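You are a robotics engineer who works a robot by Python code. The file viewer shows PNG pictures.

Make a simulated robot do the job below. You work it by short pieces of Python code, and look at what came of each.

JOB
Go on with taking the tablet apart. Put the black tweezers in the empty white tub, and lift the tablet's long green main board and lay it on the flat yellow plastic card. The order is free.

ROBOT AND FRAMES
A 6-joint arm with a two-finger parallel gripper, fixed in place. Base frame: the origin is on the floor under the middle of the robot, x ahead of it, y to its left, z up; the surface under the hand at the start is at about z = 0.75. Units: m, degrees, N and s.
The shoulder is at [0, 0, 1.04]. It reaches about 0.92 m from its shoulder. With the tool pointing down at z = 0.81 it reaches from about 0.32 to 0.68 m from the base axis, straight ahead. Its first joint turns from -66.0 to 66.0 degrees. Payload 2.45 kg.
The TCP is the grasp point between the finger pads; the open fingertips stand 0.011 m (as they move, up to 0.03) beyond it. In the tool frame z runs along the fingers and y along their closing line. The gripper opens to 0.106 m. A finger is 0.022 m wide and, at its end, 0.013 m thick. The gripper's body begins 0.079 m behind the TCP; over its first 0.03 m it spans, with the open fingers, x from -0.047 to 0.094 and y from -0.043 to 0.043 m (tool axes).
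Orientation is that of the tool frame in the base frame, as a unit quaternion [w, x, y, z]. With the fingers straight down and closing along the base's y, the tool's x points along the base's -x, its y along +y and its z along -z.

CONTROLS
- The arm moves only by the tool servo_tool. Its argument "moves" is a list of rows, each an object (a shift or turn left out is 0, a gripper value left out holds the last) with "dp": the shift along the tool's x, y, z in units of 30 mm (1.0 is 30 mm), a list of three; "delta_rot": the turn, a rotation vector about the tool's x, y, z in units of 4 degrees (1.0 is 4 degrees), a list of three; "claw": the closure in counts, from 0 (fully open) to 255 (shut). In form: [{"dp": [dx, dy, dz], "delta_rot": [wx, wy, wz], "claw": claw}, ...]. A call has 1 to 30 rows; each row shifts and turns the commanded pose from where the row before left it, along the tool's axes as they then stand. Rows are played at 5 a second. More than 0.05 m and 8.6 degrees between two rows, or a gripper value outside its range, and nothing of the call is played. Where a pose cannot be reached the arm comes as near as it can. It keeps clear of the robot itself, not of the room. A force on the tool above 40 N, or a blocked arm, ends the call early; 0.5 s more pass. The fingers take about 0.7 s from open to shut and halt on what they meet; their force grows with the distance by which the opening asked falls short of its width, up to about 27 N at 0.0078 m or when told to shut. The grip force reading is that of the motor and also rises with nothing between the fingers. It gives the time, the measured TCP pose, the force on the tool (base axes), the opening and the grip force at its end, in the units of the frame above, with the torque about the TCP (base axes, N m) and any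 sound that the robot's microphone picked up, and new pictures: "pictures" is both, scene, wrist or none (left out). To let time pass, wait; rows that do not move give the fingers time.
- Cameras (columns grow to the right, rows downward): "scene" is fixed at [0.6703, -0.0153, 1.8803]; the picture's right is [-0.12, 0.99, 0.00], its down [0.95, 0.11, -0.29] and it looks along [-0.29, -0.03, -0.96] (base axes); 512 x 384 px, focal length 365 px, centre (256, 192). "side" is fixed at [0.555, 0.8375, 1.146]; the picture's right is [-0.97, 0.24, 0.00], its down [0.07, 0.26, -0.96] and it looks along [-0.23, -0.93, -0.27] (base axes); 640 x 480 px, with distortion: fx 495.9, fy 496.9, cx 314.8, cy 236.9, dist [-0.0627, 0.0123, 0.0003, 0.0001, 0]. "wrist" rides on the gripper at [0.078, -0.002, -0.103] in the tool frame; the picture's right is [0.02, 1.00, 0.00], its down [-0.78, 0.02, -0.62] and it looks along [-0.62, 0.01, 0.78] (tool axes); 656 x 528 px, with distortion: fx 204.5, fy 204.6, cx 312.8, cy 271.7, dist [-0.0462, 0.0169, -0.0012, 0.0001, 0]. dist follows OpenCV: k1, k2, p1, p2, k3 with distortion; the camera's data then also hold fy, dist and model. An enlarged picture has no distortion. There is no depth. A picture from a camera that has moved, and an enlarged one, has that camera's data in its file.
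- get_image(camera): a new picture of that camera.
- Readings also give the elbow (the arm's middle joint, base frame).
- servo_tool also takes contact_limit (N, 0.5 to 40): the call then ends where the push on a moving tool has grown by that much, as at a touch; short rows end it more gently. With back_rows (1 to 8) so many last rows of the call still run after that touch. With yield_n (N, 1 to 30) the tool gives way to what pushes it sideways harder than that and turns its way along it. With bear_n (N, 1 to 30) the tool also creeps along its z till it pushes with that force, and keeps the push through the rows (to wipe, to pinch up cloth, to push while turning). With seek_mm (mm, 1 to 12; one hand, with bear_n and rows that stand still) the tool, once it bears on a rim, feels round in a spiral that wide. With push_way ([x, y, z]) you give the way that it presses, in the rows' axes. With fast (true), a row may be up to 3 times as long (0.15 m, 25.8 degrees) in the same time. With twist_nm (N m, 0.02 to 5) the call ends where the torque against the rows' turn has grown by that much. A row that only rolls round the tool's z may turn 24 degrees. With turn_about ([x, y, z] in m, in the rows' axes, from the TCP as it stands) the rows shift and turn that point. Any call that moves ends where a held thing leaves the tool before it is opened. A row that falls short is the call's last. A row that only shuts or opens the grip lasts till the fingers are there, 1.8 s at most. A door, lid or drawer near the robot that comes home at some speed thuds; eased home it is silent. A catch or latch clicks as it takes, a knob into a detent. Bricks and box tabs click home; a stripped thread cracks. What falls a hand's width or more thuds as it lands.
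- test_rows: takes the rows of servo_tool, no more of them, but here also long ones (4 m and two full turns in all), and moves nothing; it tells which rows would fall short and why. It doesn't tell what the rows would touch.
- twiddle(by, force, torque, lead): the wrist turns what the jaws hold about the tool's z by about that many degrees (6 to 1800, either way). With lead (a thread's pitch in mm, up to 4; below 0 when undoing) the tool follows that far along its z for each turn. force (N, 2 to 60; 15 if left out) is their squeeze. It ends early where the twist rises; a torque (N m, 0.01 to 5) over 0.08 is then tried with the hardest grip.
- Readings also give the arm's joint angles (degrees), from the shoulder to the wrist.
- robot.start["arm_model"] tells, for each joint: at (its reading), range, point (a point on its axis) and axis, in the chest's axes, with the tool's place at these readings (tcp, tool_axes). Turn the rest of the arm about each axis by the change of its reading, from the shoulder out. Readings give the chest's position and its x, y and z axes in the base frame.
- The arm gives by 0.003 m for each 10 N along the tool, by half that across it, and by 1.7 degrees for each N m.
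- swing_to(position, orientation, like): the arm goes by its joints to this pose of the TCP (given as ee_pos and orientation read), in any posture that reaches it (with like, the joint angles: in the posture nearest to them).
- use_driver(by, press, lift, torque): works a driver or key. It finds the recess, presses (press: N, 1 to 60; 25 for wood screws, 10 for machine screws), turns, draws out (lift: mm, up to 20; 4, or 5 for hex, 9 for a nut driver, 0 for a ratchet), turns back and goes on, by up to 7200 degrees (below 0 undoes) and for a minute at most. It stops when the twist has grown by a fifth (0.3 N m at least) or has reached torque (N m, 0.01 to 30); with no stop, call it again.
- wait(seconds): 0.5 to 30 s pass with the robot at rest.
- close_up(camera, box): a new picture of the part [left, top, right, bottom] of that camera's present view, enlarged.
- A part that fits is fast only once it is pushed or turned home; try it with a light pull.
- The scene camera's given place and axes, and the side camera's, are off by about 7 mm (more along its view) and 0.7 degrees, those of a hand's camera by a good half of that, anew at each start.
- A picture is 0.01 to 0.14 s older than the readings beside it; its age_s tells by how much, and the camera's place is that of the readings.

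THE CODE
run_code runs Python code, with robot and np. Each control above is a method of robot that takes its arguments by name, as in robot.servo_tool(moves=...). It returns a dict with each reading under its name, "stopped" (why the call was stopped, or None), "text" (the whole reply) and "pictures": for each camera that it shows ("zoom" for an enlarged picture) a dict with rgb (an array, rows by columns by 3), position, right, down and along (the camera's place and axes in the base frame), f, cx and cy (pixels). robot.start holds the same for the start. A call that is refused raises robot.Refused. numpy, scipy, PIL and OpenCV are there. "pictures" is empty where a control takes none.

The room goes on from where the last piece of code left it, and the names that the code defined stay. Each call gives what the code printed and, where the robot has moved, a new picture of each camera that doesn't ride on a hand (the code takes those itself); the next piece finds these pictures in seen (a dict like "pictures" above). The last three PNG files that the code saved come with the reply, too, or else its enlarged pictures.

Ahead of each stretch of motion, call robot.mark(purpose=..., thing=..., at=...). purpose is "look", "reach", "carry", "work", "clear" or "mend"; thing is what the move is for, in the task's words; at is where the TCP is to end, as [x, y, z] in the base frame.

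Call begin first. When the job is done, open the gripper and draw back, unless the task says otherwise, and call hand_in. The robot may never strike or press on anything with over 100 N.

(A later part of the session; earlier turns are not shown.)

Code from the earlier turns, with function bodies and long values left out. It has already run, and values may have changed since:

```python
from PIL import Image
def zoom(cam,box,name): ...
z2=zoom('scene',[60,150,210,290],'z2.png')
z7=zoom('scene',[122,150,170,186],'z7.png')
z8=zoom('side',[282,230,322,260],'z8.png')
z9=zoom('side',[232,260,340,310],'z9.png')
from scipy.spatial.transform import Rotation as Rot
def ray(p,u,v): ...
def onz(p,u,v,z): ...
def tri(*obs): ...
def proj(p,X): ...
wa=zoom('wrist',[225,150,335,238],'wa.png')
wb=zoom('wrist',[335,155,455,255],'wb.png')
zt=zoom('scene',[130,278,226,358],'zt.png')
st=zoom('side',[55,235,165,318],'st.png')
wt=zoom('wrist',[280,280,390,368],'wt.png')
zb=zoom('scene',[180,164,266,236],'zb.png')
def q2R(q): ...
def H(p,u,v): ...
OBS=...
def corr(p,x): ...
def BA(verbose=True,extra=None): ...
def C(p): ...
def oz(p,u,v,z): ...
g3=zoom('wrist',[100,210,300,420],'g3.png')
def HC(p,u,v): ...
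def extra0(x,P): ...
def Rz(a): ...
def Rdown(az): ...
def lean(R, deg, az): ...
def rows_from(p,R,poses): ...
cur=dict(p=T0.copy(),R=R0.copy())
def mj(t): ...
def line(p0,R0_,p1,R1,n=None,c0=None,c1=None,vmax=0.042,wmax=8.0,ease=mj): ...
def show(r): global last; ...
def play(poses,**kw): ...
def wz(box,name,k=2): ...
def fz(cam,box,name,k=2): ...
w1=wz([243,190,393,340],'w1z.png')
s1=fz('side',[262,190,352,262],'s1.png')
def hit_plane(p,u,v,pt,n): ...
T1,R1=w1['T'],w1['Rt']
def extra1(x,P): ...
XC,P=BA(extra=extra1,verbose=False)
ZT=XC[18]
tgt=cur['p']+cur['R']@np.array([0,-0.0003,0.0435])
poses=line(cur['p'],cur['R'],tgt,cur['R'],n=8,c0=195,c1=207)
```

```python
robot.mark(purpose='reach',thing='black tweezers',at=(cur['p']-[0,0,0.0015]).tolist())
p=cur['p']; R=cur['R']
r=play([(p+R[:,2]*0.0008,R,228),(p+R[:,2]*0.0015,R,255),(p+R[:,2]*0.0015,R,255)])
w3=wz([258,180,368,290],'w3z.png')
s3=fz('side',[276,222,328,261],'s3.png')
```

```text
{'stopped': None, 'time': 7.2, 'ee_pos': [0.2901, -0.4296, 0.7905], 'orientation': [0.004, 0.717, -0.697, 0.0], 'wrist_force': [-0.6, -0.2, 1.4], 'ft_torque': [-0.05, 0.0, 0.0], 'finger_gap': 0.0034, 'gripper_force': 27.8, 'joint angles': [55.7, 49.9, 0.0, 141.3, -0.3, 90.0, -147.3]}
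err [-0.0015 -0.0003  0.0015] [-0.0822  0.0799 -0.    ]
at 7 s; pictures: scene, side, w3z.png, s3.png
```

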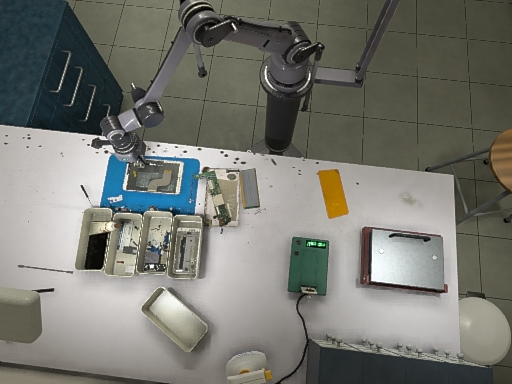

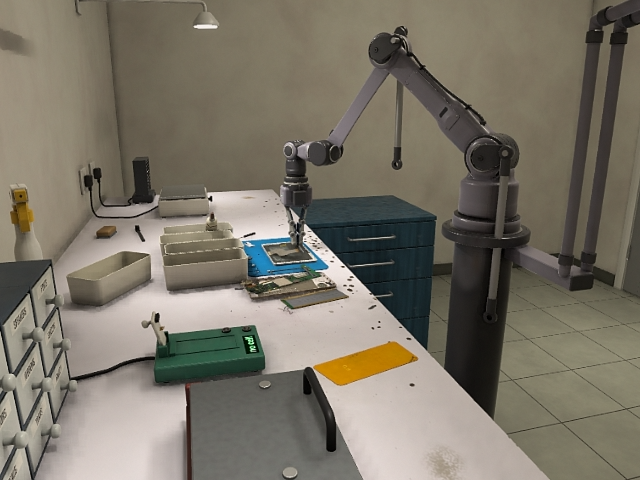

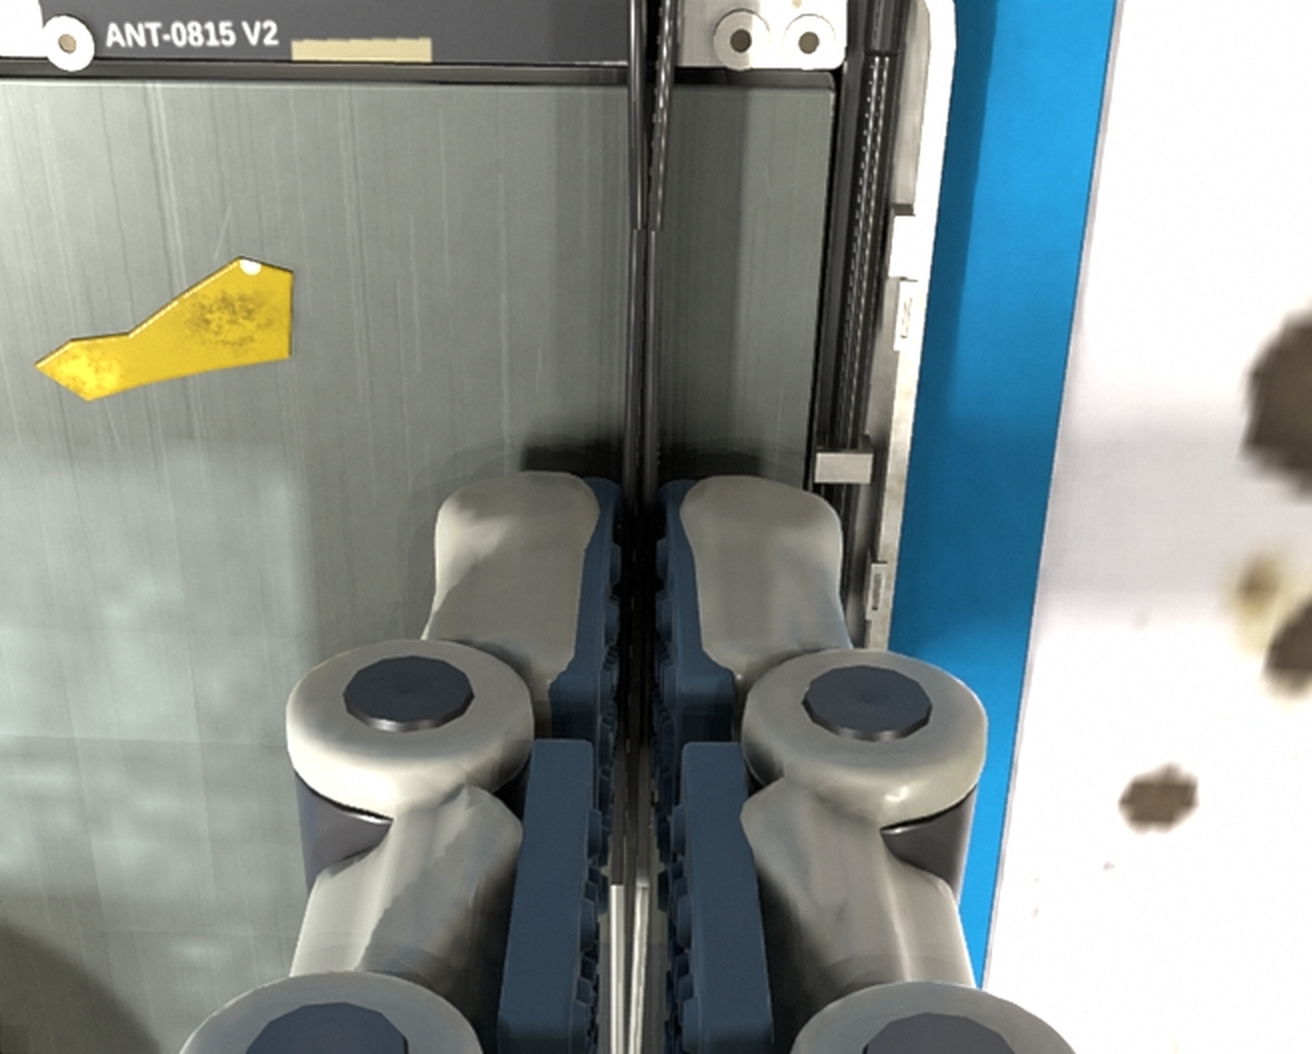

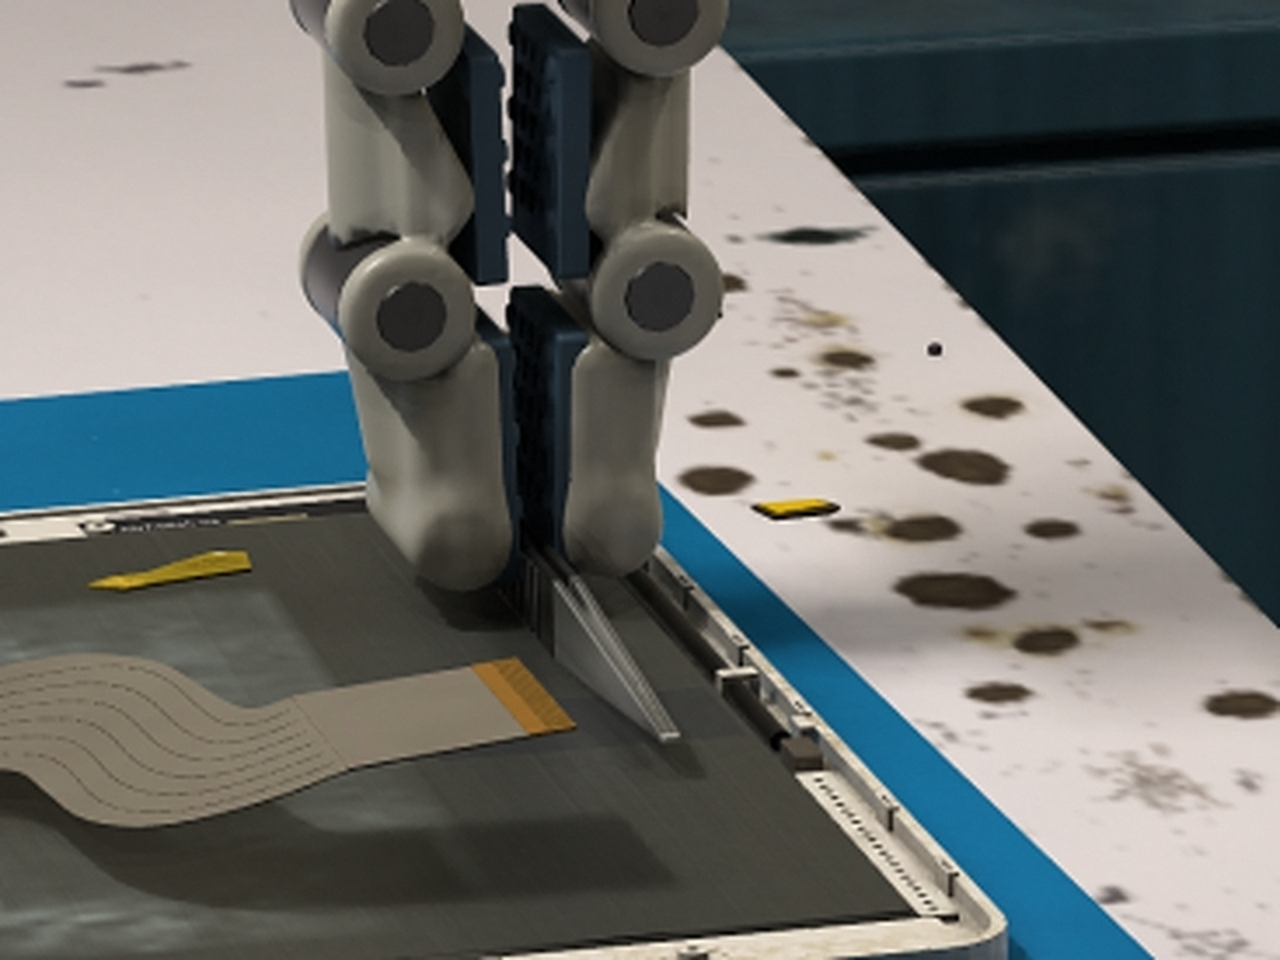

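```python
zr=np.mean([tri((C(zt),343/2,86/2),(C(st),1100/2,222/2),(C(wt),478/2,391/2))[0][2],tri((C(zt),160/2,298/2),(C(st),800/2,191/2),(C(wt),314/2,538/2))[0][2],tri((C(zt),792/2,485/2),(C(st),490/2,517/2),(C(wt),968/2,615/2))[0][2]]); print('rim z',zr)
E={k:np.array([oz(zt,*a,zr),oz(zt,*b,zr)]) for k,(a,b) in dict(near=((400,117),(770,447)),far=((175,335),(575,702)),e0=((315,100),(170,268)),e1=((785,515),(635,698))).items()}
d=E['near'][1]-E['near'][0]+E['far'][1]-E['far'][0]; ta=d/np.linalg.norm(d); tn=np.array([ta[1],-ta[0],0])
a0,a1=(E['e0']@ta).mean(),(E['e1']@ta).mean(); n0,n1=(E['near']@tn).mean(),(E['far']@tn).mean()
TC=ta*(a0+a1)/2+tn*(n0+n1)/2; print('tub centre',TC,'len',a1-a0,'wid',n1-n0,np.degrees(np.arctan2(ta[1],ta[0])))
print('glue tip',tri((C(z2),216,207),(C(g3),505,199)))
def J2of(p,R):
    w=p-0.226*R[:,2]-np.array([-0.0007,-0.0003,1.04]); r=np.hypot(w[0],w[1])-0.1; z=w[2]; D=np.hypot(r,z)
    c=(0.312**2+D*D-0.288**2)/(2*0.312*D)
    if c>1: return 90+1000*(c-1),0
    j2=np.degrees(np.arctan2(r,z)-np.arccos(c)); j4=np.degrees(np.arctan2(r-0.312*np.sin(np.radians(j2)),z-0.312*np.cos(np.radians(j2))))
    return j2,j4
def fingerpts(gap):
    h=gap/2; pts=[]
    prof=[(0.029,h+0.009),(0.024,h+0.0145),(0.006,h+0.016),(0.002,h+0.019),(-0.003,h+0.0212),(-0.008,h+0.019),(-0.018,h+0.0185),(-0.030,h+0.0195),(-0.035,h+0.0218),(-0.04,h+0.022),(-0.06,0.028+h/2),(-0.079,0.034)]
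    zz=np.linspace(0.029,-0.079,55); yy=np.interp(-zz,[-a for a,b in prof],[b for a,b in prof])
    for z,y in zip(zz,yy):
        for sx in (-1,1):
            for sy in (-1,1): pts.append((sx*0.013,sy*y,z))
    for x in (-0.047,0,0.094):
        for y in (-0.043,0.043): pts.append((x,y,-0.079))
    return np.array(pts)
twp=np.array([(0.0512,0,0.0245),(0.0512,0,0.034),(-0.0687,0.004,0.029),(-0.0687,-0.004,0.029),(-0.024,0,0.034)])
ZF=ZT+0.002
def clear(W):
    a=(W-TC)@ta; n=(W-TC)@tn; z=W[:,2]; f=np.clip((z-ZF)/(zr-ZF),0,1)
    hw=0.037+f*((n1-n0)/2-0.0015-0.037); hl=0.085+f*((a1-a0)/2-0.0015-0.085)
    rc=0.014; qx=np.abs(a)-(hl-rc); qy=np.abs(n)-(hw-rc)
    d=-(np.hypot(np.maximum(qx,0),np.maximum(qy,0))+np.minimum(np.maximum(qx,qy),0)-rc)
    up=z-zr
    return np.where(up>0,np.hypot(np.maximum(d,0),up),d)
def tubpose(v):
    a,n,az,roll,pitch,h=v
    R=lean(lean(Rdown(az+180),pitch,az),roll,az-90)
    low=(twp@R.T)[:,2].min(); low=min(low,(fingerpts(0.0034)@R.T)[:,2].min())
    tip=TC+ta*a+tn*n; p=tip-R[:,2]*0.029; p[2]=ZF+h-low
    return p,R
FP=fingerpts(0.012)
from scipy.optimize import minimize
for pitch in [0,4,8]:
  for h in [0.002,0.006]:
    def cost(u):
        p,R=tubpose([u[0]/1000,u[1]/1000,u[2],u[3],pitch,h])
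        c=min(clear(FP@R.T+p).min(),clear(twp@R.T+p).min()-0.002)
        return -c*1000+max(0,J2of(p,R)[0]-82)*3
    b=min((minimize(cost,[-15,12,az,23],method='Nelder-Mead') for az in (45,57,68)),key=lambda s:s.fun)
    p,R=tubpose([b.x[0]/1000,b.x[1]/1000,b.x[2],b.x[3],pitch,h]); print(pitch,h,b.x,-b.fun,p,J2of(p,R))
```

```text
rim z 0.8066520573337139
tub centre [ 0.7397 -0.2344  0.    ] len 0.1800391434872211 wid 0.08414920633675371 57.60109500656428
glue tip (array([ 0.5126, -0.4135,  0.8652]), [0.0006, 0.0006])
0 0.002 [-26.1043  18.4894  57.6011  25.753 ] 3.9354786065768868 [ 0.7306 -0.2596  0.7841] (np.float64(81.99997663328392), np.float64(109.42122221019481))
0 0.006 [-11.9023  18.0569  57.6011  26.4128] 4.8117149067442595 [ 0.7376 -0.2472  0.7881] (np.float64(81.92950373480302), np.float64(108.90739442706645))
4 0.002 [-14.3652  16.5406  57.8165  24.506 ] 5.2694837595213295 [ 0.7347 -0.2507  0.7874] (np.float64(81.99997355910655), np.float64(108.38433554150059))
4 0.006 [-24.4626  13.1904  60.151   22.437 ] 7.854108154102051 [ 0.7271 -0.2584  0.792 ] (np.float64(81.99999916265688), np.float64(106.76040946964875))
8 0.002 [-16.4911  12.9605  62.0213  22.6058] 7.228851518153638 [ 0.7301 -0.2536  0.791 ] (np.float64(81.99999949230067), np.float64(107.33615847247637))
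8 0.006 [-23.0124  11.3544  58.275   21.1041] 9.614682160851661 [ 0.726  -0.2579  0.7954] (np.float64(81.94955707450276), np.float64(106.02573875713833))
at 7 s; pictures: none, as the robot has not moved
```

```python
pitch,h=5,0.002
b=min((minimize(cost,[-15,12,az,23],method='Nelder-Mead') for az in (50,57,64)),key=lambda s:s.fun)
vt=[b.x[0]/1000,b.x[1]/1000,b.x[2],b.x[3],pitch,h]
pt,Rtub=tubpose(vt); print(vt,-b.fun,pt)
def arc(p0,Ra,c1,c2,p1,Rb,n=None,r0=0.1,r1=0.9,claw=None,vmax=0.042):
    ts=np.linspace(0,1,400)[:,None]
    B=(1-ts)**3*p0+3*(1-ts)**2*ts*c1+3*(1-ts)*ts**2*c2+ts**3*p1
    s=np.r_[0,np.cumsum(np.linalg.norm(np.diff(B,axis=0),axis=1))]; Lt=s[-1]
    if n is None: n=int(min(30,np.ceil(1.5*Lt/vmax)))
    rv=Rot.from_matrix(Ra.T@Rb).as_rotvec(); out=[]
    for i in range(1,n+1):
        u=mj(i/n); q=np.array([np.interp(u*Lt,s,B[:,k]) for k in range(3)])
        w=mj(np.clip((i/n-r0)/(r1-r0),0,1))
        out.append((q,Ra@Rot.from_rotvec(rv*w).as_matrix(),None if claw is None else claw(i/n)))
    return out
hov=pt-Rtub[:,2]*0.085
poses=arc(cur['p'],cur['R'],cur['p']+[0,0,0.21],hov-Rtub[:,2]*0.15,hov,Rtub,r0=0.15,r1=0.92)
gl=np.array([0.5126,-0.4135,0.8652])
for q,Q,_ in poses:
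    W=np.r_[twp,FP]@Q.T+q
    print(q,round(W[:,2].min(),3),round(np.linalg.norm(W-gl,axis=1).min(),3),np.round(J2of(q,Q),1))
t=robot.test_rows(moves=rows_from(cur['p'],cur['R'],poses+[(pt,Rtub,None)]))['text']; print(t)
assert 'every row' in t
robot.mark(purpose='carry',thing='black tweezers',at=pt.tolist())
r=play(poses,pictures='wrist')
Image.fromarray(r['pictures']['wrist']['rgb']).save('w4.png')
w4=wz([190,120,450,330],'w4z.png')
s4=fz('side',[50,190,210,310],'s4.png')
```

```text
[np.float64(-0.026113371002053513), np.float64(0.015268272143568282), np.float64(57.638458948474636), np.float64(23.01380068452654), 5, 0.002] 6.170757661665714 [ 0.7277 -0.2607  0.7886]
[ 0.2901 -0.4296  0.7942] 0.76 0.18 [ 49.3 140.9]
[ 0.2907 -0.4293  0.805 ] 0.771 0.18 [ 47.8 139.4]
[ 0.2929 -0.428   0.8217] 0.788 0.18 [ 45.5 137.1]
[ 0.2985 -0.4248  0.8433] 0.809 0.18 [ 42.7 134. ]
[ 0.3093 -0.4187  0.8675] 0.833 0.176 [ 39.6 130.4]
[ 0.3265 -0.4091  0.8918] 0.858 0.162 [ 36.9 126.7]
[ 0.3499 -0.3962  0.9138] 0.88 0.144 [ 34.7 123.1]
[ 0.3784 -0.3807  0.9319] 0.898 0.123 [ 33.4 119.9]
[ 0.4106 -0.3635  0.9456] 0.912 0.106 [ 32.9 117.2]
[ 0.4453 -0.3454  0.9549] 0.921 0.093 [ 33.4 115.1]
[ 0.4811 -0.3271  0.9597] 0.926 0.08 [ 34.7 113.5]
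[ 0.5172 -0.3095  0.9603] 0.926 0.081 [ 36.8 112.4]
[ 0.5524 -0.2929  0.957 ] 0.923 0.096 [ 39.6 111.5]
[ 0.5858 -0.2782  0.9498] 0.915 0.118 [ 43.  110.9]
[ 0.6163 -0.2659  0.9391] 0.905 0.141 [ 46.8 110.6]
[ 0.6429 -0.2566  0.9253] 0.891 0.154 [ 50.9 110.4]
[ 0.6643 -0.2507  0.9095] 0.874 0.152 [ 54.9 110.5]
[ 0.6797 -0.2481  0.8934] 0.858 0.15 [ 58.5 110.7]
[ 0.6894 -0.248   0.8795] 0.844 0.148 [ 61.4 110.9]
[ 0.6943 -0.2488  0.87  ] 0.835 0.146 [ 63.3 110.9]
[ 0.6957 -0.2493  0.8666] 0.831 0.145 [ 64.  110.9]
every row is in reach
{'stopped': None, 'time': 11.8, 'ee_pos': [0.6941, -0.2485, 0.8674], 'orientation': [0.138, -0.479, 0.854, -0.151], 'wrist_force': [-0.9, -0.1, 0.6], 'ft_torque': [-0.02, 0.0, 0.04], 'finger_gap': 0.0034, 'gripper_force': 26.7, 'joint angles': [19.9, 63.4, 0.0, 111.4, 0.7, 66.3, -78.6]}
err [-0.0016  0.0008  0.0008] [ 0.5569 -0.275   0.0468]
at 12 s; pictures: scene, side, w4.png, w4z.png, s4.png
```

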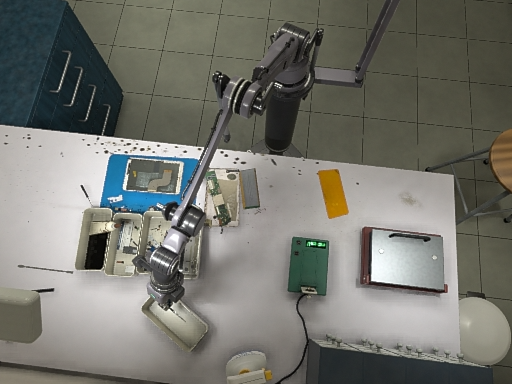

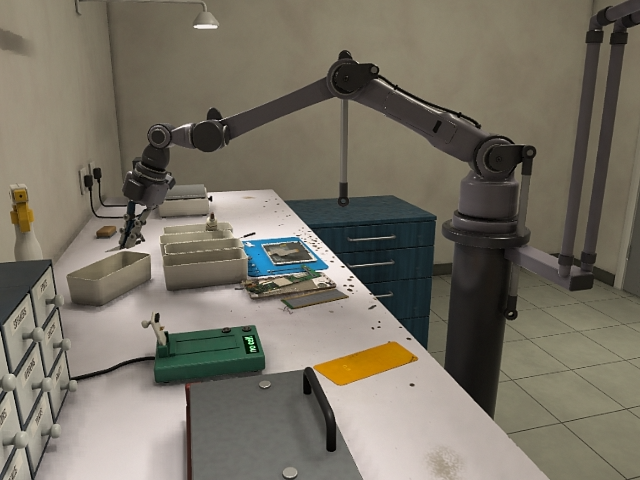

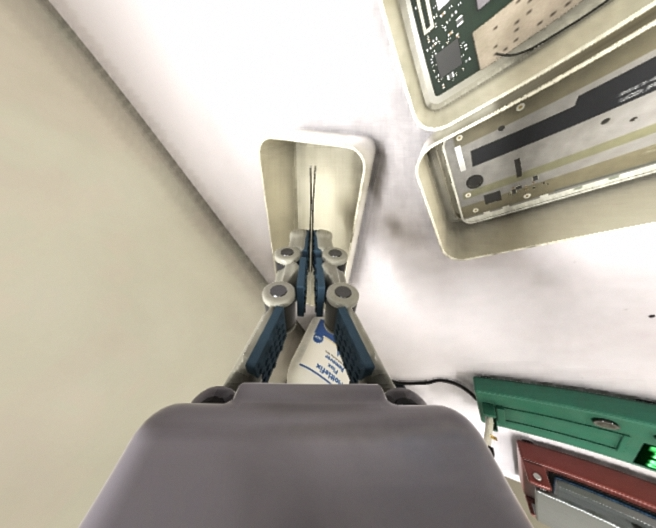

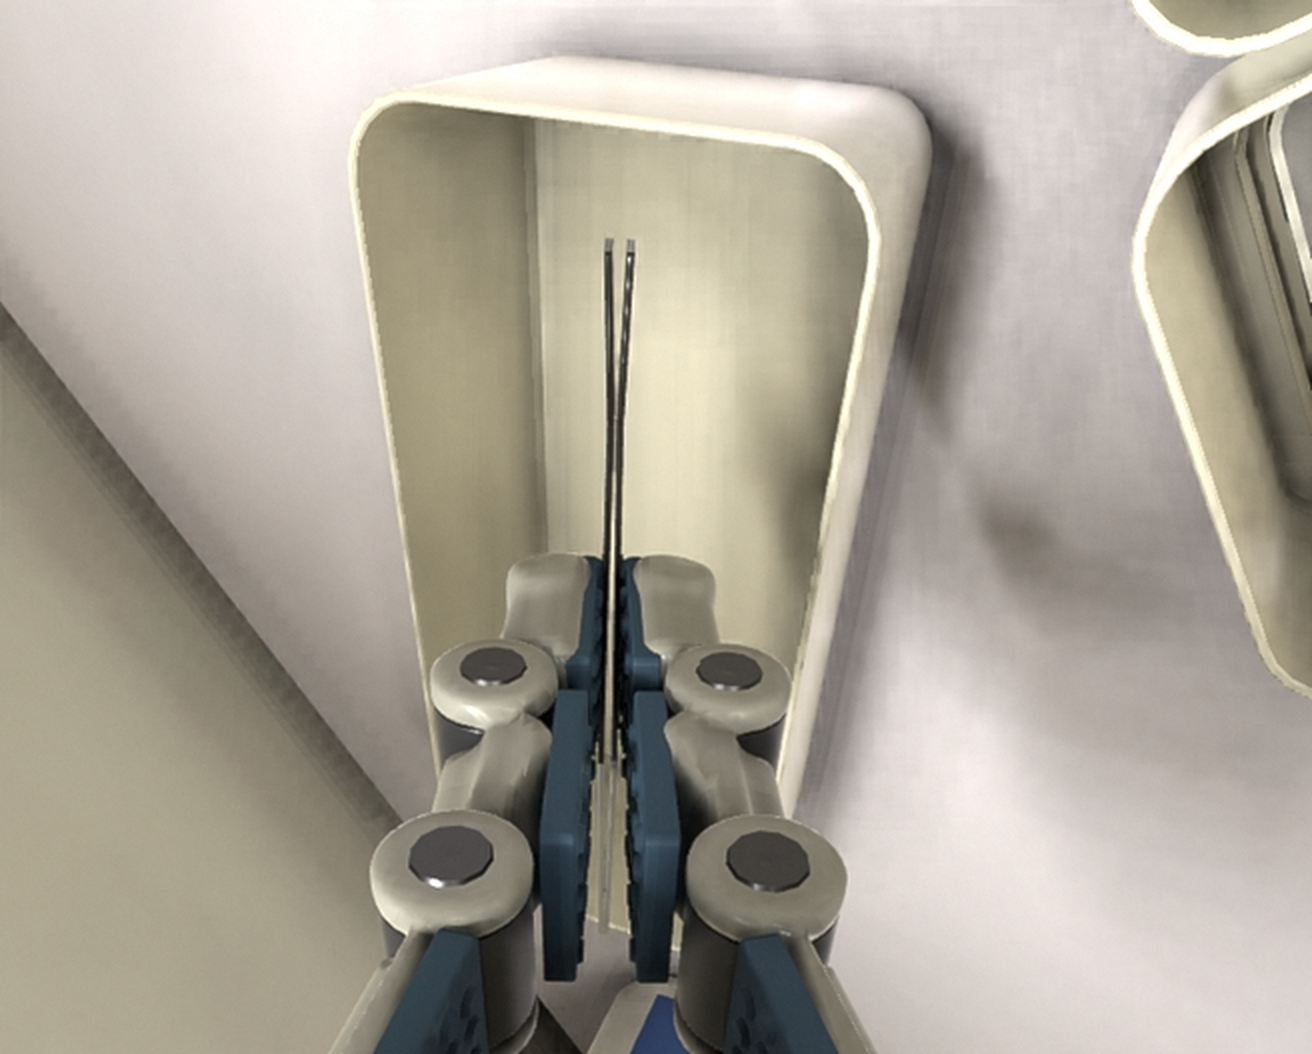

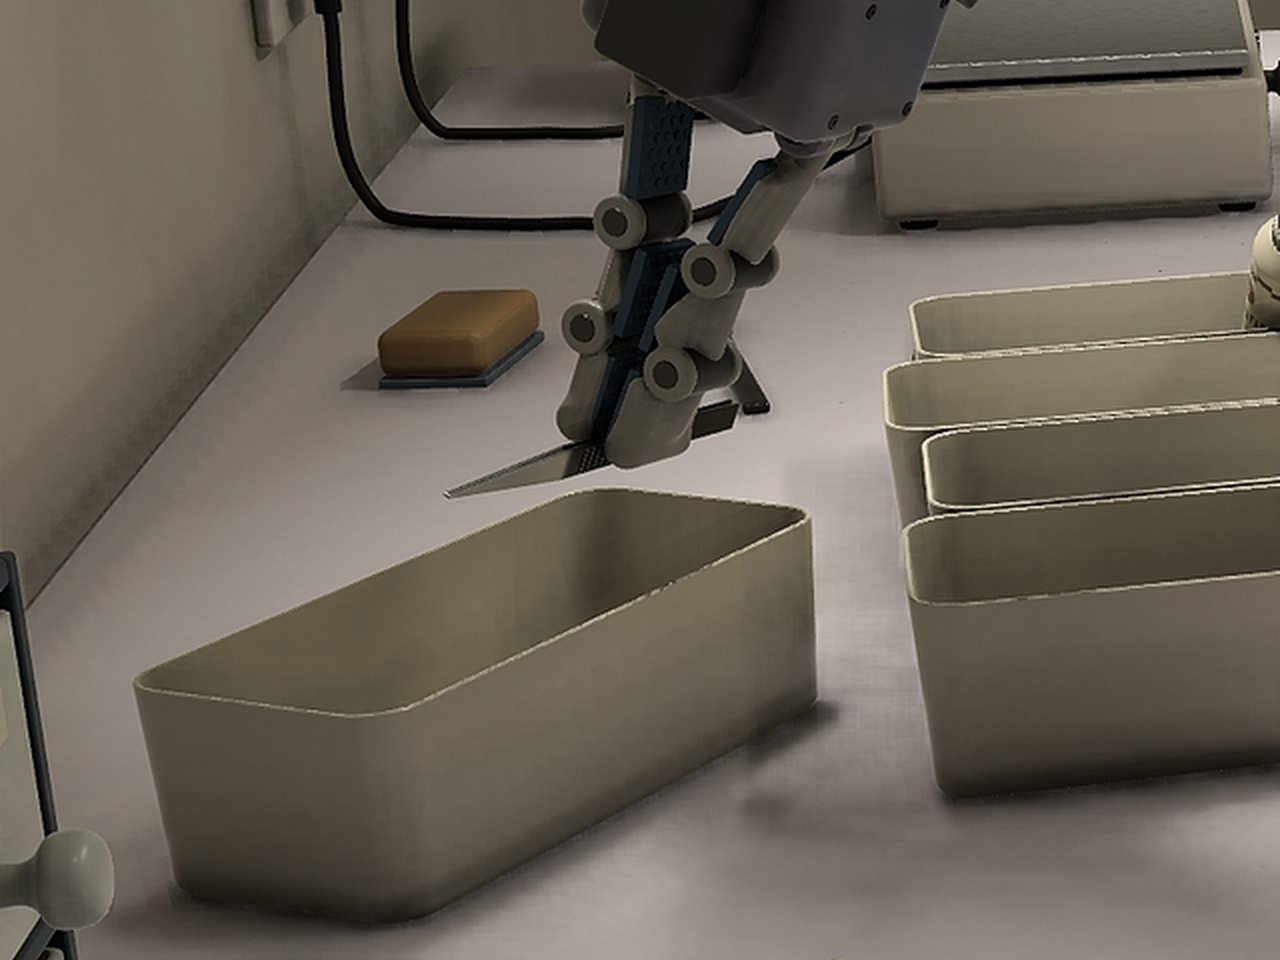

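```python
for nm,uv in [('far',(354,200)),('far',(400,520)),('far',(436,780)),('near',(872,260)),('near',(830,500)),('near',(785,780)),('end',(440,101)),('end',(780,141))]:
    X=oz(w4,*uv,zr)-TC; print(nm,round(X@ta,4),round(X@tn,4))
for uv in [(540,200),(548,520)]:
    X=oz(w4,*uv,ZF)-TC; print('floor',round(X@ta,4),round(X@tn,4))
T4,R4=w4['T'],w4['Rt']
for nm,o in dict(tip=[HC(w4,605,932),HC(s4,446,495)],heel=[HC(w4,620,240),HC(s4,737,425)],heeltop=[HC(w4,620,253),HC(s4,733,401)]).items():
    X,e=tri(*o); print(nm,R4.T@(X-T4),e)
for nm,uv in dict(capL1=(616,221),capR1=(704,271),capL2=(581,328),capR2=(664,374)).items():
    print(nm,R4.T@(hit_plane(s4,*uv,T4-R4[:,0]*0.0125,R4[:,0])-T4))
```

```text
far -0.0756 0.0414
far -0.0176 0.0416
far 0.0566 0.0422
near -0.0786 -0.0425
near -0.0424 -0.0429
near 0.0208 -0.0443
end -0.0908 0.0237
end -0.0912 -0.0277
floor -0.0635 0.036
floor 0.0104 0.0365
tip [-0.0696 -0.0005  0.0296] [0.0005, 0.0005]
heel [0.0519 0.0006 0.0329] [0.0008, 0.0008]
heeltop [ 0.051  -0.0008  0.0262] [0.0007, 0.0007]
capL1 [-0.0125 -0.0152 -0.0349]
capR1 [-0.0125  0.0141 -0.0345]
capL2 [-0.0125 -0.0151 -0.0022]
capR2 [-0.0125  0.0127 -0.0023]
at 12 s; pictures: none, as the robot has not moved
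```

```python
tgt=pt+ta*0.002-tn*0.0005-[0,0,0.001]
poses=line(cur['p'],cur['R'],tgt,Rtub,n=12)
print(robot.test_rows(moves=rows_from(cur['p'],cur['R'],poses))['text'])
robot.mark(purpose='carry',thing='black tweezers',at=tgt.tolist())
r=play(poses,contact_limit=2.5)
w5=wz([170,100,470,340],'w5z.png')
s5=fz('side',[50,190,210,310],'s5.png')
T5,R5=w5['T'],w5['Rt']; print((twp@R5.T+T5)[:,2]-ZF, clear(FP@R5.T+T5).min())
```

```text
every row is in reach
{'stopped': None, 'time': 15.8, 'ee_pos': [0.7294, -0.2582, 0.7887], 'orientation': [0.133, -0.481, 0.853, -0.154], 'wrist_force': [0.0, -0.8, 0.3], 'ft_torque': [0.01, 0.01, 0.01], 'finger_gap': 0.0034, 'gripper_force': 27.1, 'joint angles': [19.5, 82.1, 0.0, 107.5, -0.2, 66.5, -78.2]}
err [0.0011 0.0006 0.0011] [-0.0594  0.0691  0.1632]
[0.0109 0.0021 0.0146 0.0177 0.0081] 0.0060349841033708555
at 16 s; pictures: scene, side, w5z.png, s5.png
```

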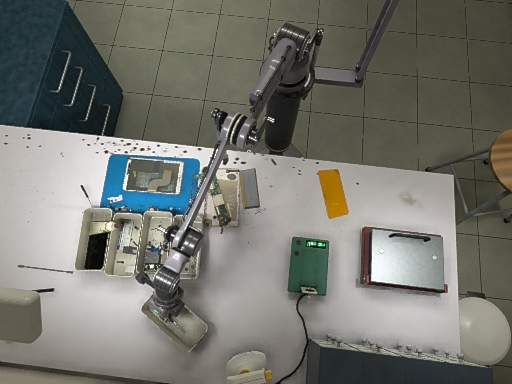

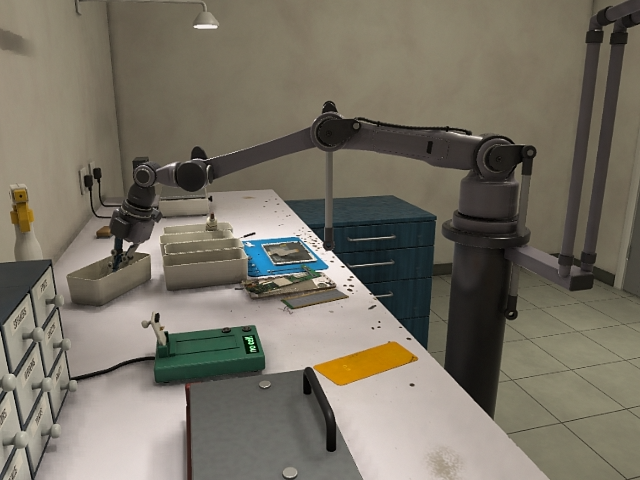

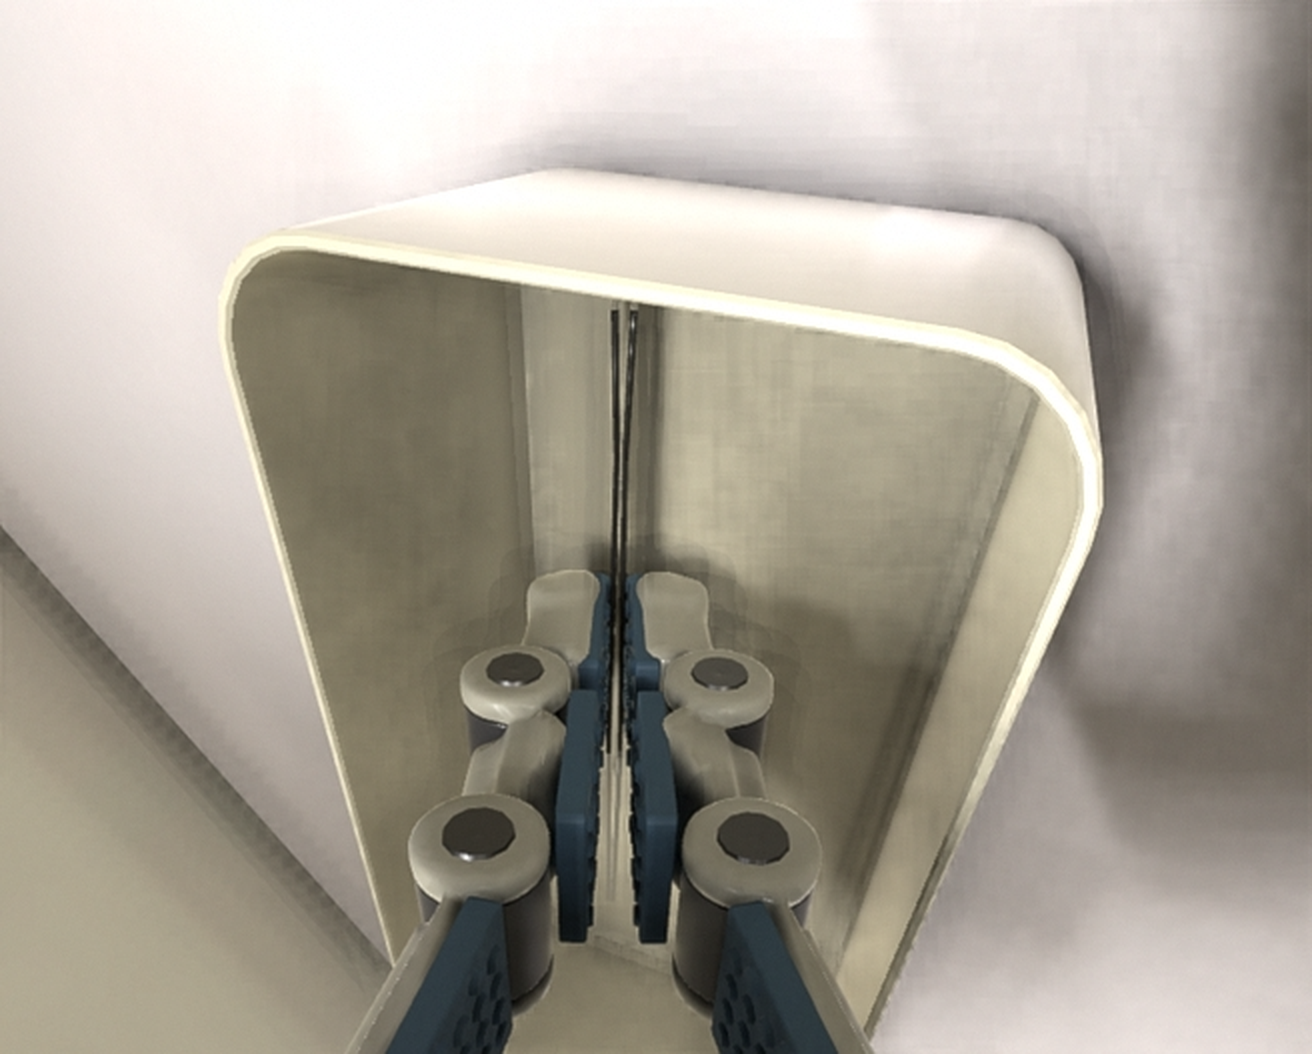

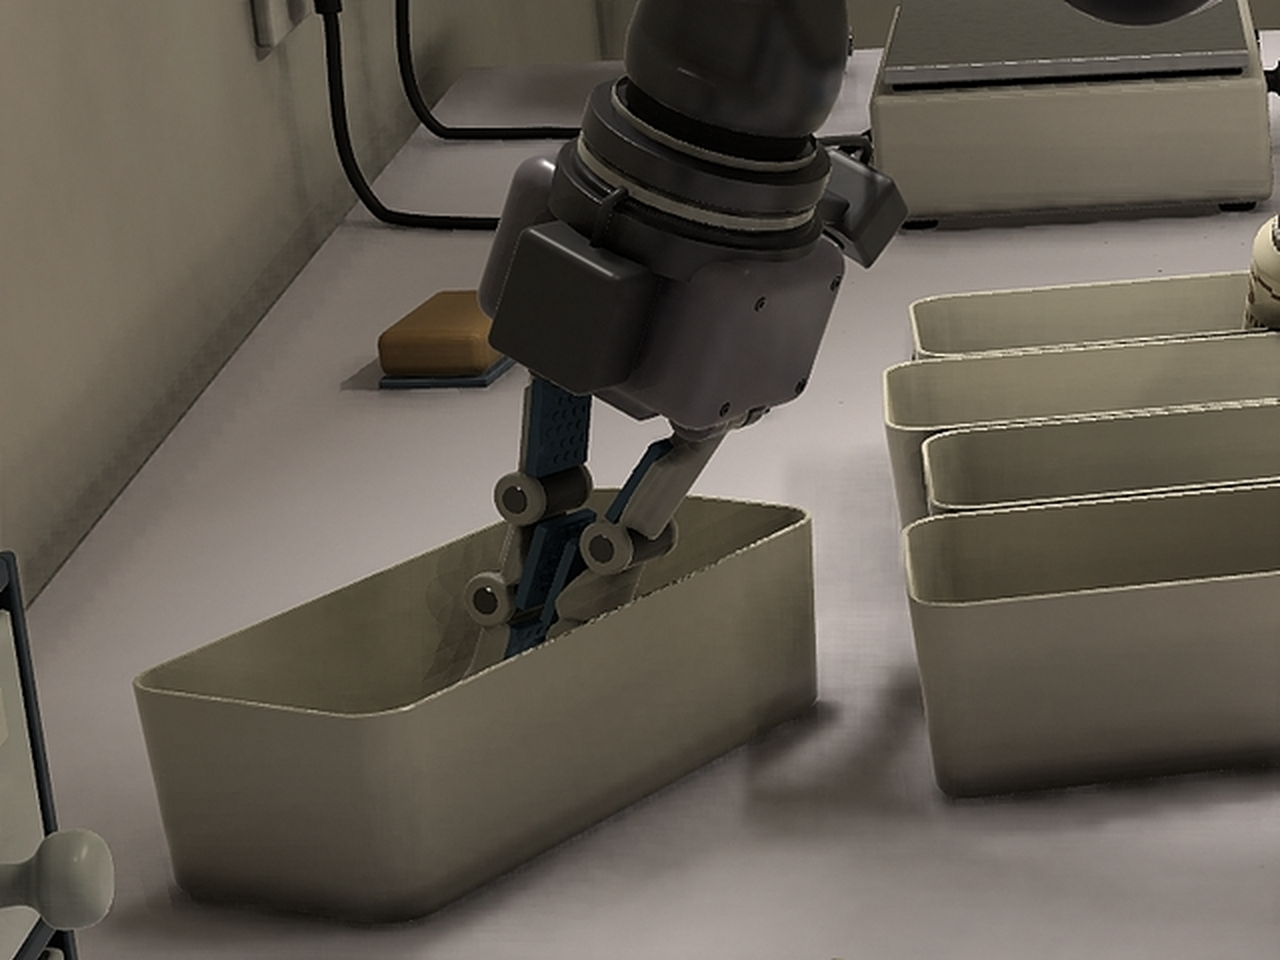

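```python
robot.mark(purpose='clear',thing='black tweezers',at=cur['p'].tolist())
p=cur['p']; R=cur['R']
r=play([(p,R,223),(p,R,223)])
w6=wz([230,130,400,330],'w6z.png')
for n in ['bcorner','ear','ear2','hole','shA','shB','shC','shD','spk','strip1','strip2','gold','mic','vib','dongle','bbit']: print(n,P[n])
```

```text
{'stopped': None, 'time': 16.5, 'ee_pos': [0.7294, -0.2584, 0.7887], 'orientation': [0.133, -0.481, 0.853, -0.154], 'wrist_force': [0.0, 0.6, 0.4], 'ft_torque': [-0.02, 0.02, 0.05], 'finger_gap': 0.0134, 'gripper_force': 0.0, 'joint angles': [19.5, 82.0, 0.0, 107.5, -0.2, 66.5, -78.2]}
['mean force: [-0.25, -0.21, 0.6]']
err [ 0.     -0.0002  0.    ] [0. 0. 0.]
bcorner [ 0.2829 -0.1954  0.753 ]
ear [ 0.3112 -0.2576  0.7633]
ear2 [ 0.3207 -0.2533  0.7631]
hole [ 0.3502 -0.1807  0.7564]
shA [ 0.3727 -0.1903  0.7603]
shB [ 0.3581 -0.1625  0.7556]
shC [ 0.3888 -0.1488  0.7565]
shD [ 0.4028 -0.1761  0.7613]
spk [ 0.2978 -0.139   0.7534]
strip1 [ 0.3871 -0.1398  0.7543]
strip2 [ 0.4243 -0.1244  0.7544]
gold [ 0.4402 -0.1392  0.7582]
mic [ 0.4354 -0.125   0.7566]
vib [ 0.4364 -0.1721  0.7614]
dongle [ 0.4776 -0.1447  0.7614]
bbit [ 0.4107 -0.071   0.7496]
at 17 s; pictures: scene, side, w6z.png
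```

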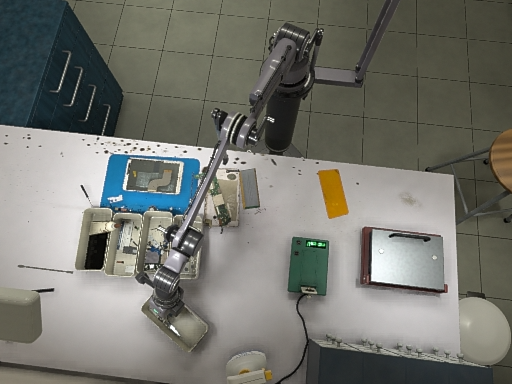

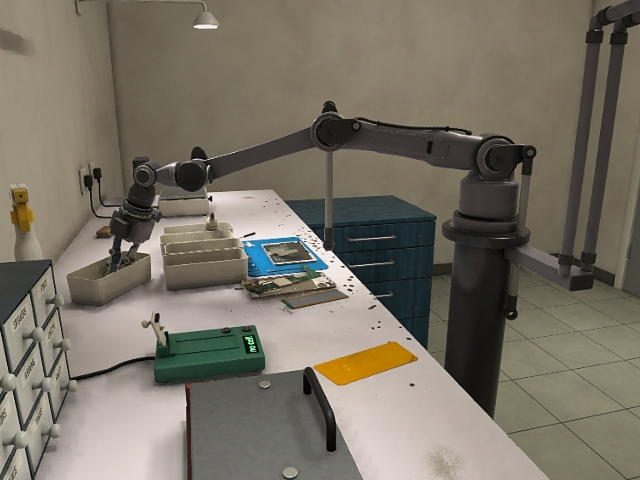

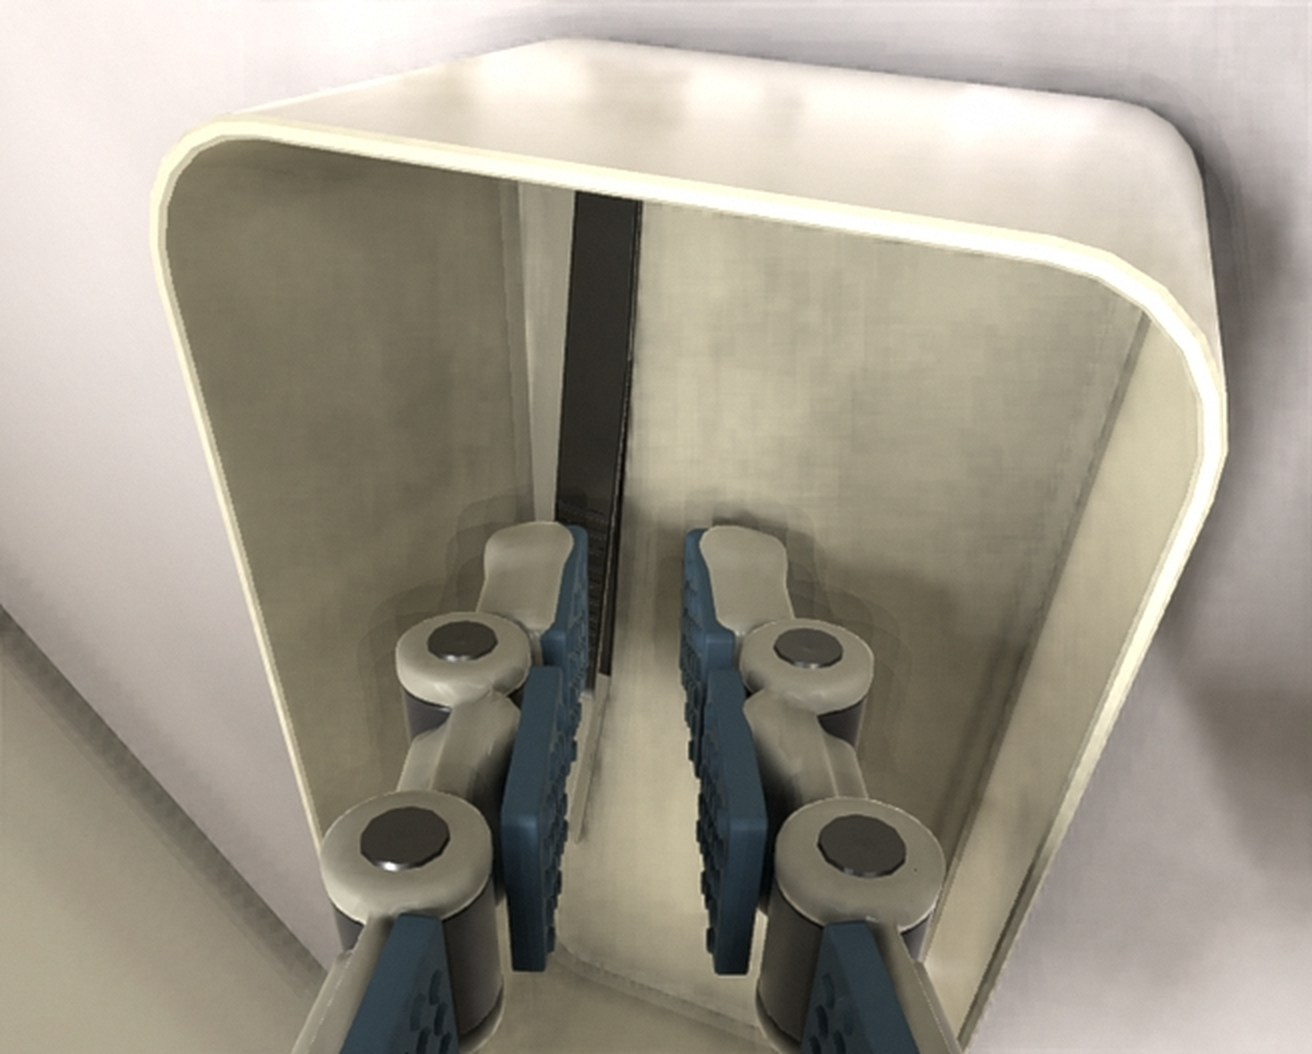

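```python
S=np.mean([P[n] for n in ['shA','shB','shC','shD']],0)
d=P['shD']-P['shA']+P['shC']-P['shB']; baz=np.degrees(np.arctan2(d[1],d[0]))
bu=np.array([np.cos(np.radians(baz)),np.sin(np.radians(baz)),0]); bv=np.array([-bu[1],bu[0],0])
Rb=Rdown(baz+180); hb=np.array([S[0],S[1],0.826])+bv*0.001
def bez(p0,c1,c2,p1):
    ts=np.linspace(0,1,300)[:,None]; return (1-ts)**3*p0+3*(1-ts)**2*ts*c1+3*(1-ts)*ts**2*c2+ts**3*p1
def along(B,Ra,Rb_,s0,s1,c0=None,c1=None,n=None,vmax=0.042):
    s=np.r_[0,np.cumsum(np.linalg.norm(np.diff(B,axis=0),axis=1))]; Lt=s[-1]
    if n is None: n=int(min(30,np.ceil(1.5*Lt/vmax)))
    rv=Rot.from_matrix(Ra.T@Rb_).as_rotvec(); out=[]
    for i in range(1,n+1):
        l=mj(i/n)*Lt; q=np.array([np.interp(l,s,B[:,k]) for k in range(3)])
        w=mj(np.clip((l-s0)/(Lt-s1-s0),0,1))
        out.append((q,Ra@Rot.from_rotvec(rv*w).as_matrix(),None if c1 is None else c0+(c1-c0)*w))
    return out
p=cur['p']; zt_=cur['R'][:,2]; p1=p-zt_*0.065
B=np.r_[np.linspace(p,p1,50)[:-1],bez(p1,p1-zt_*0.09,hb+[0,0,0.11],hb)]
poses=along(B,cur['R'],Rb,0.07,0.01,223,155,n=20)
for q,Q,c in poses:
    W=fingerpts((1-c/255)*0.1061)@Q.T+q
    print(q,round(c),round(W[:,2].min(),3),round(clear(W).min(),4))
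t=robot.test_rows(moves=rows_from(cur['p'],cur['R'],poses))['text']; print(t); assert 'every row' in t
robot.mark(purpose='clear',thing='black tweezers',at=p1.tolist())
robot.mark(purpose='reach',thing='green main board',at=[S[0],S[1],0.782])
r=play(poses,pictures='wrist')
Image.fromarray(r['pictures']['wrist']['rgb']).save('w7.png')
w7=wz([238,130,398,300],'w7z.png')
s7=fz('side',[236,236,336,311],'s7.png')
```

```text
[ 0.7282 -0.258   0.7917] 223 0.758 0.0065
[ 0.7246 -0.2567  0.8004] 223 0.767 0.0087
[ 0.719  -0.2547  0.8141] 223 0.78 0.0067
[ 0.7116 -0.252   0.8322] 223 0.798 0.0121
[ 0.7023 -0.2487  0.8539] 223 0.82 0.0176
[ 0.6843 -0.2435  0.8734] 222 0.84 0.033
[ 0.659  -0.2367  0.8879] 219 0.854 0.0473
[ 0.6297 -0.2292  0.8982] 213 0.864 0.0573
[ 0.598  -0.2213  0.905 ] 206 0.871 0.064
[ 0.5651 -0.2131  0.9087] 197 0.875 0.0679
[ 0.532  -0.205   0.9094] 188 0.876 0.0692
[ 0.4996 -0.1972  0.9072] 179 0.874 0.0678
[ 0.4689 -0.1897  0.902 ] 171 0.87 0.0637
[ 0.4409 -0.183   0.8938] 165 0.863 0.0564
[ 0.4168 -0.1773  0.8824] 160 0.852 0.0458
[ 0.3983 -0.1728  0.8682] 157 0.839 0.0322
[ 0.3867 -0.1701  0.8526] 155 0.824 0.0169
[ 0.3815 -0.1688  0.8387] 155 0.81 0.003
[ 0.3803 -0.1685  0.8293] 155 0.8 -0.3391
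[ 0.3802 -0.1685  0.826 ] 155 0.797 -0.3395
every row is in reach
{'stopped': None, 'time': 20.9, 'ee_pos': [0.38, -0.1677, 0.8251], 'orientation': [0.001, -0.215, 0.977, -0.002], 'wrist_force': [-0.8, 0.5, 0.1], 'ft_torque': [-0.02, -0.01, 0.02], 'finger_gap': 0.0409, 'gripper_force': 0.1, 'joint angles': [23.7, 33.3, 0.0, 150.2, -0.2, 89.7, -48.5]}
err [-0.0002  0.0008 -0.0009] [-0.1993 -0.1609  0.1208]
at 21 s; pictures: scene, side, w7.png, w7z.png, s7.png
```

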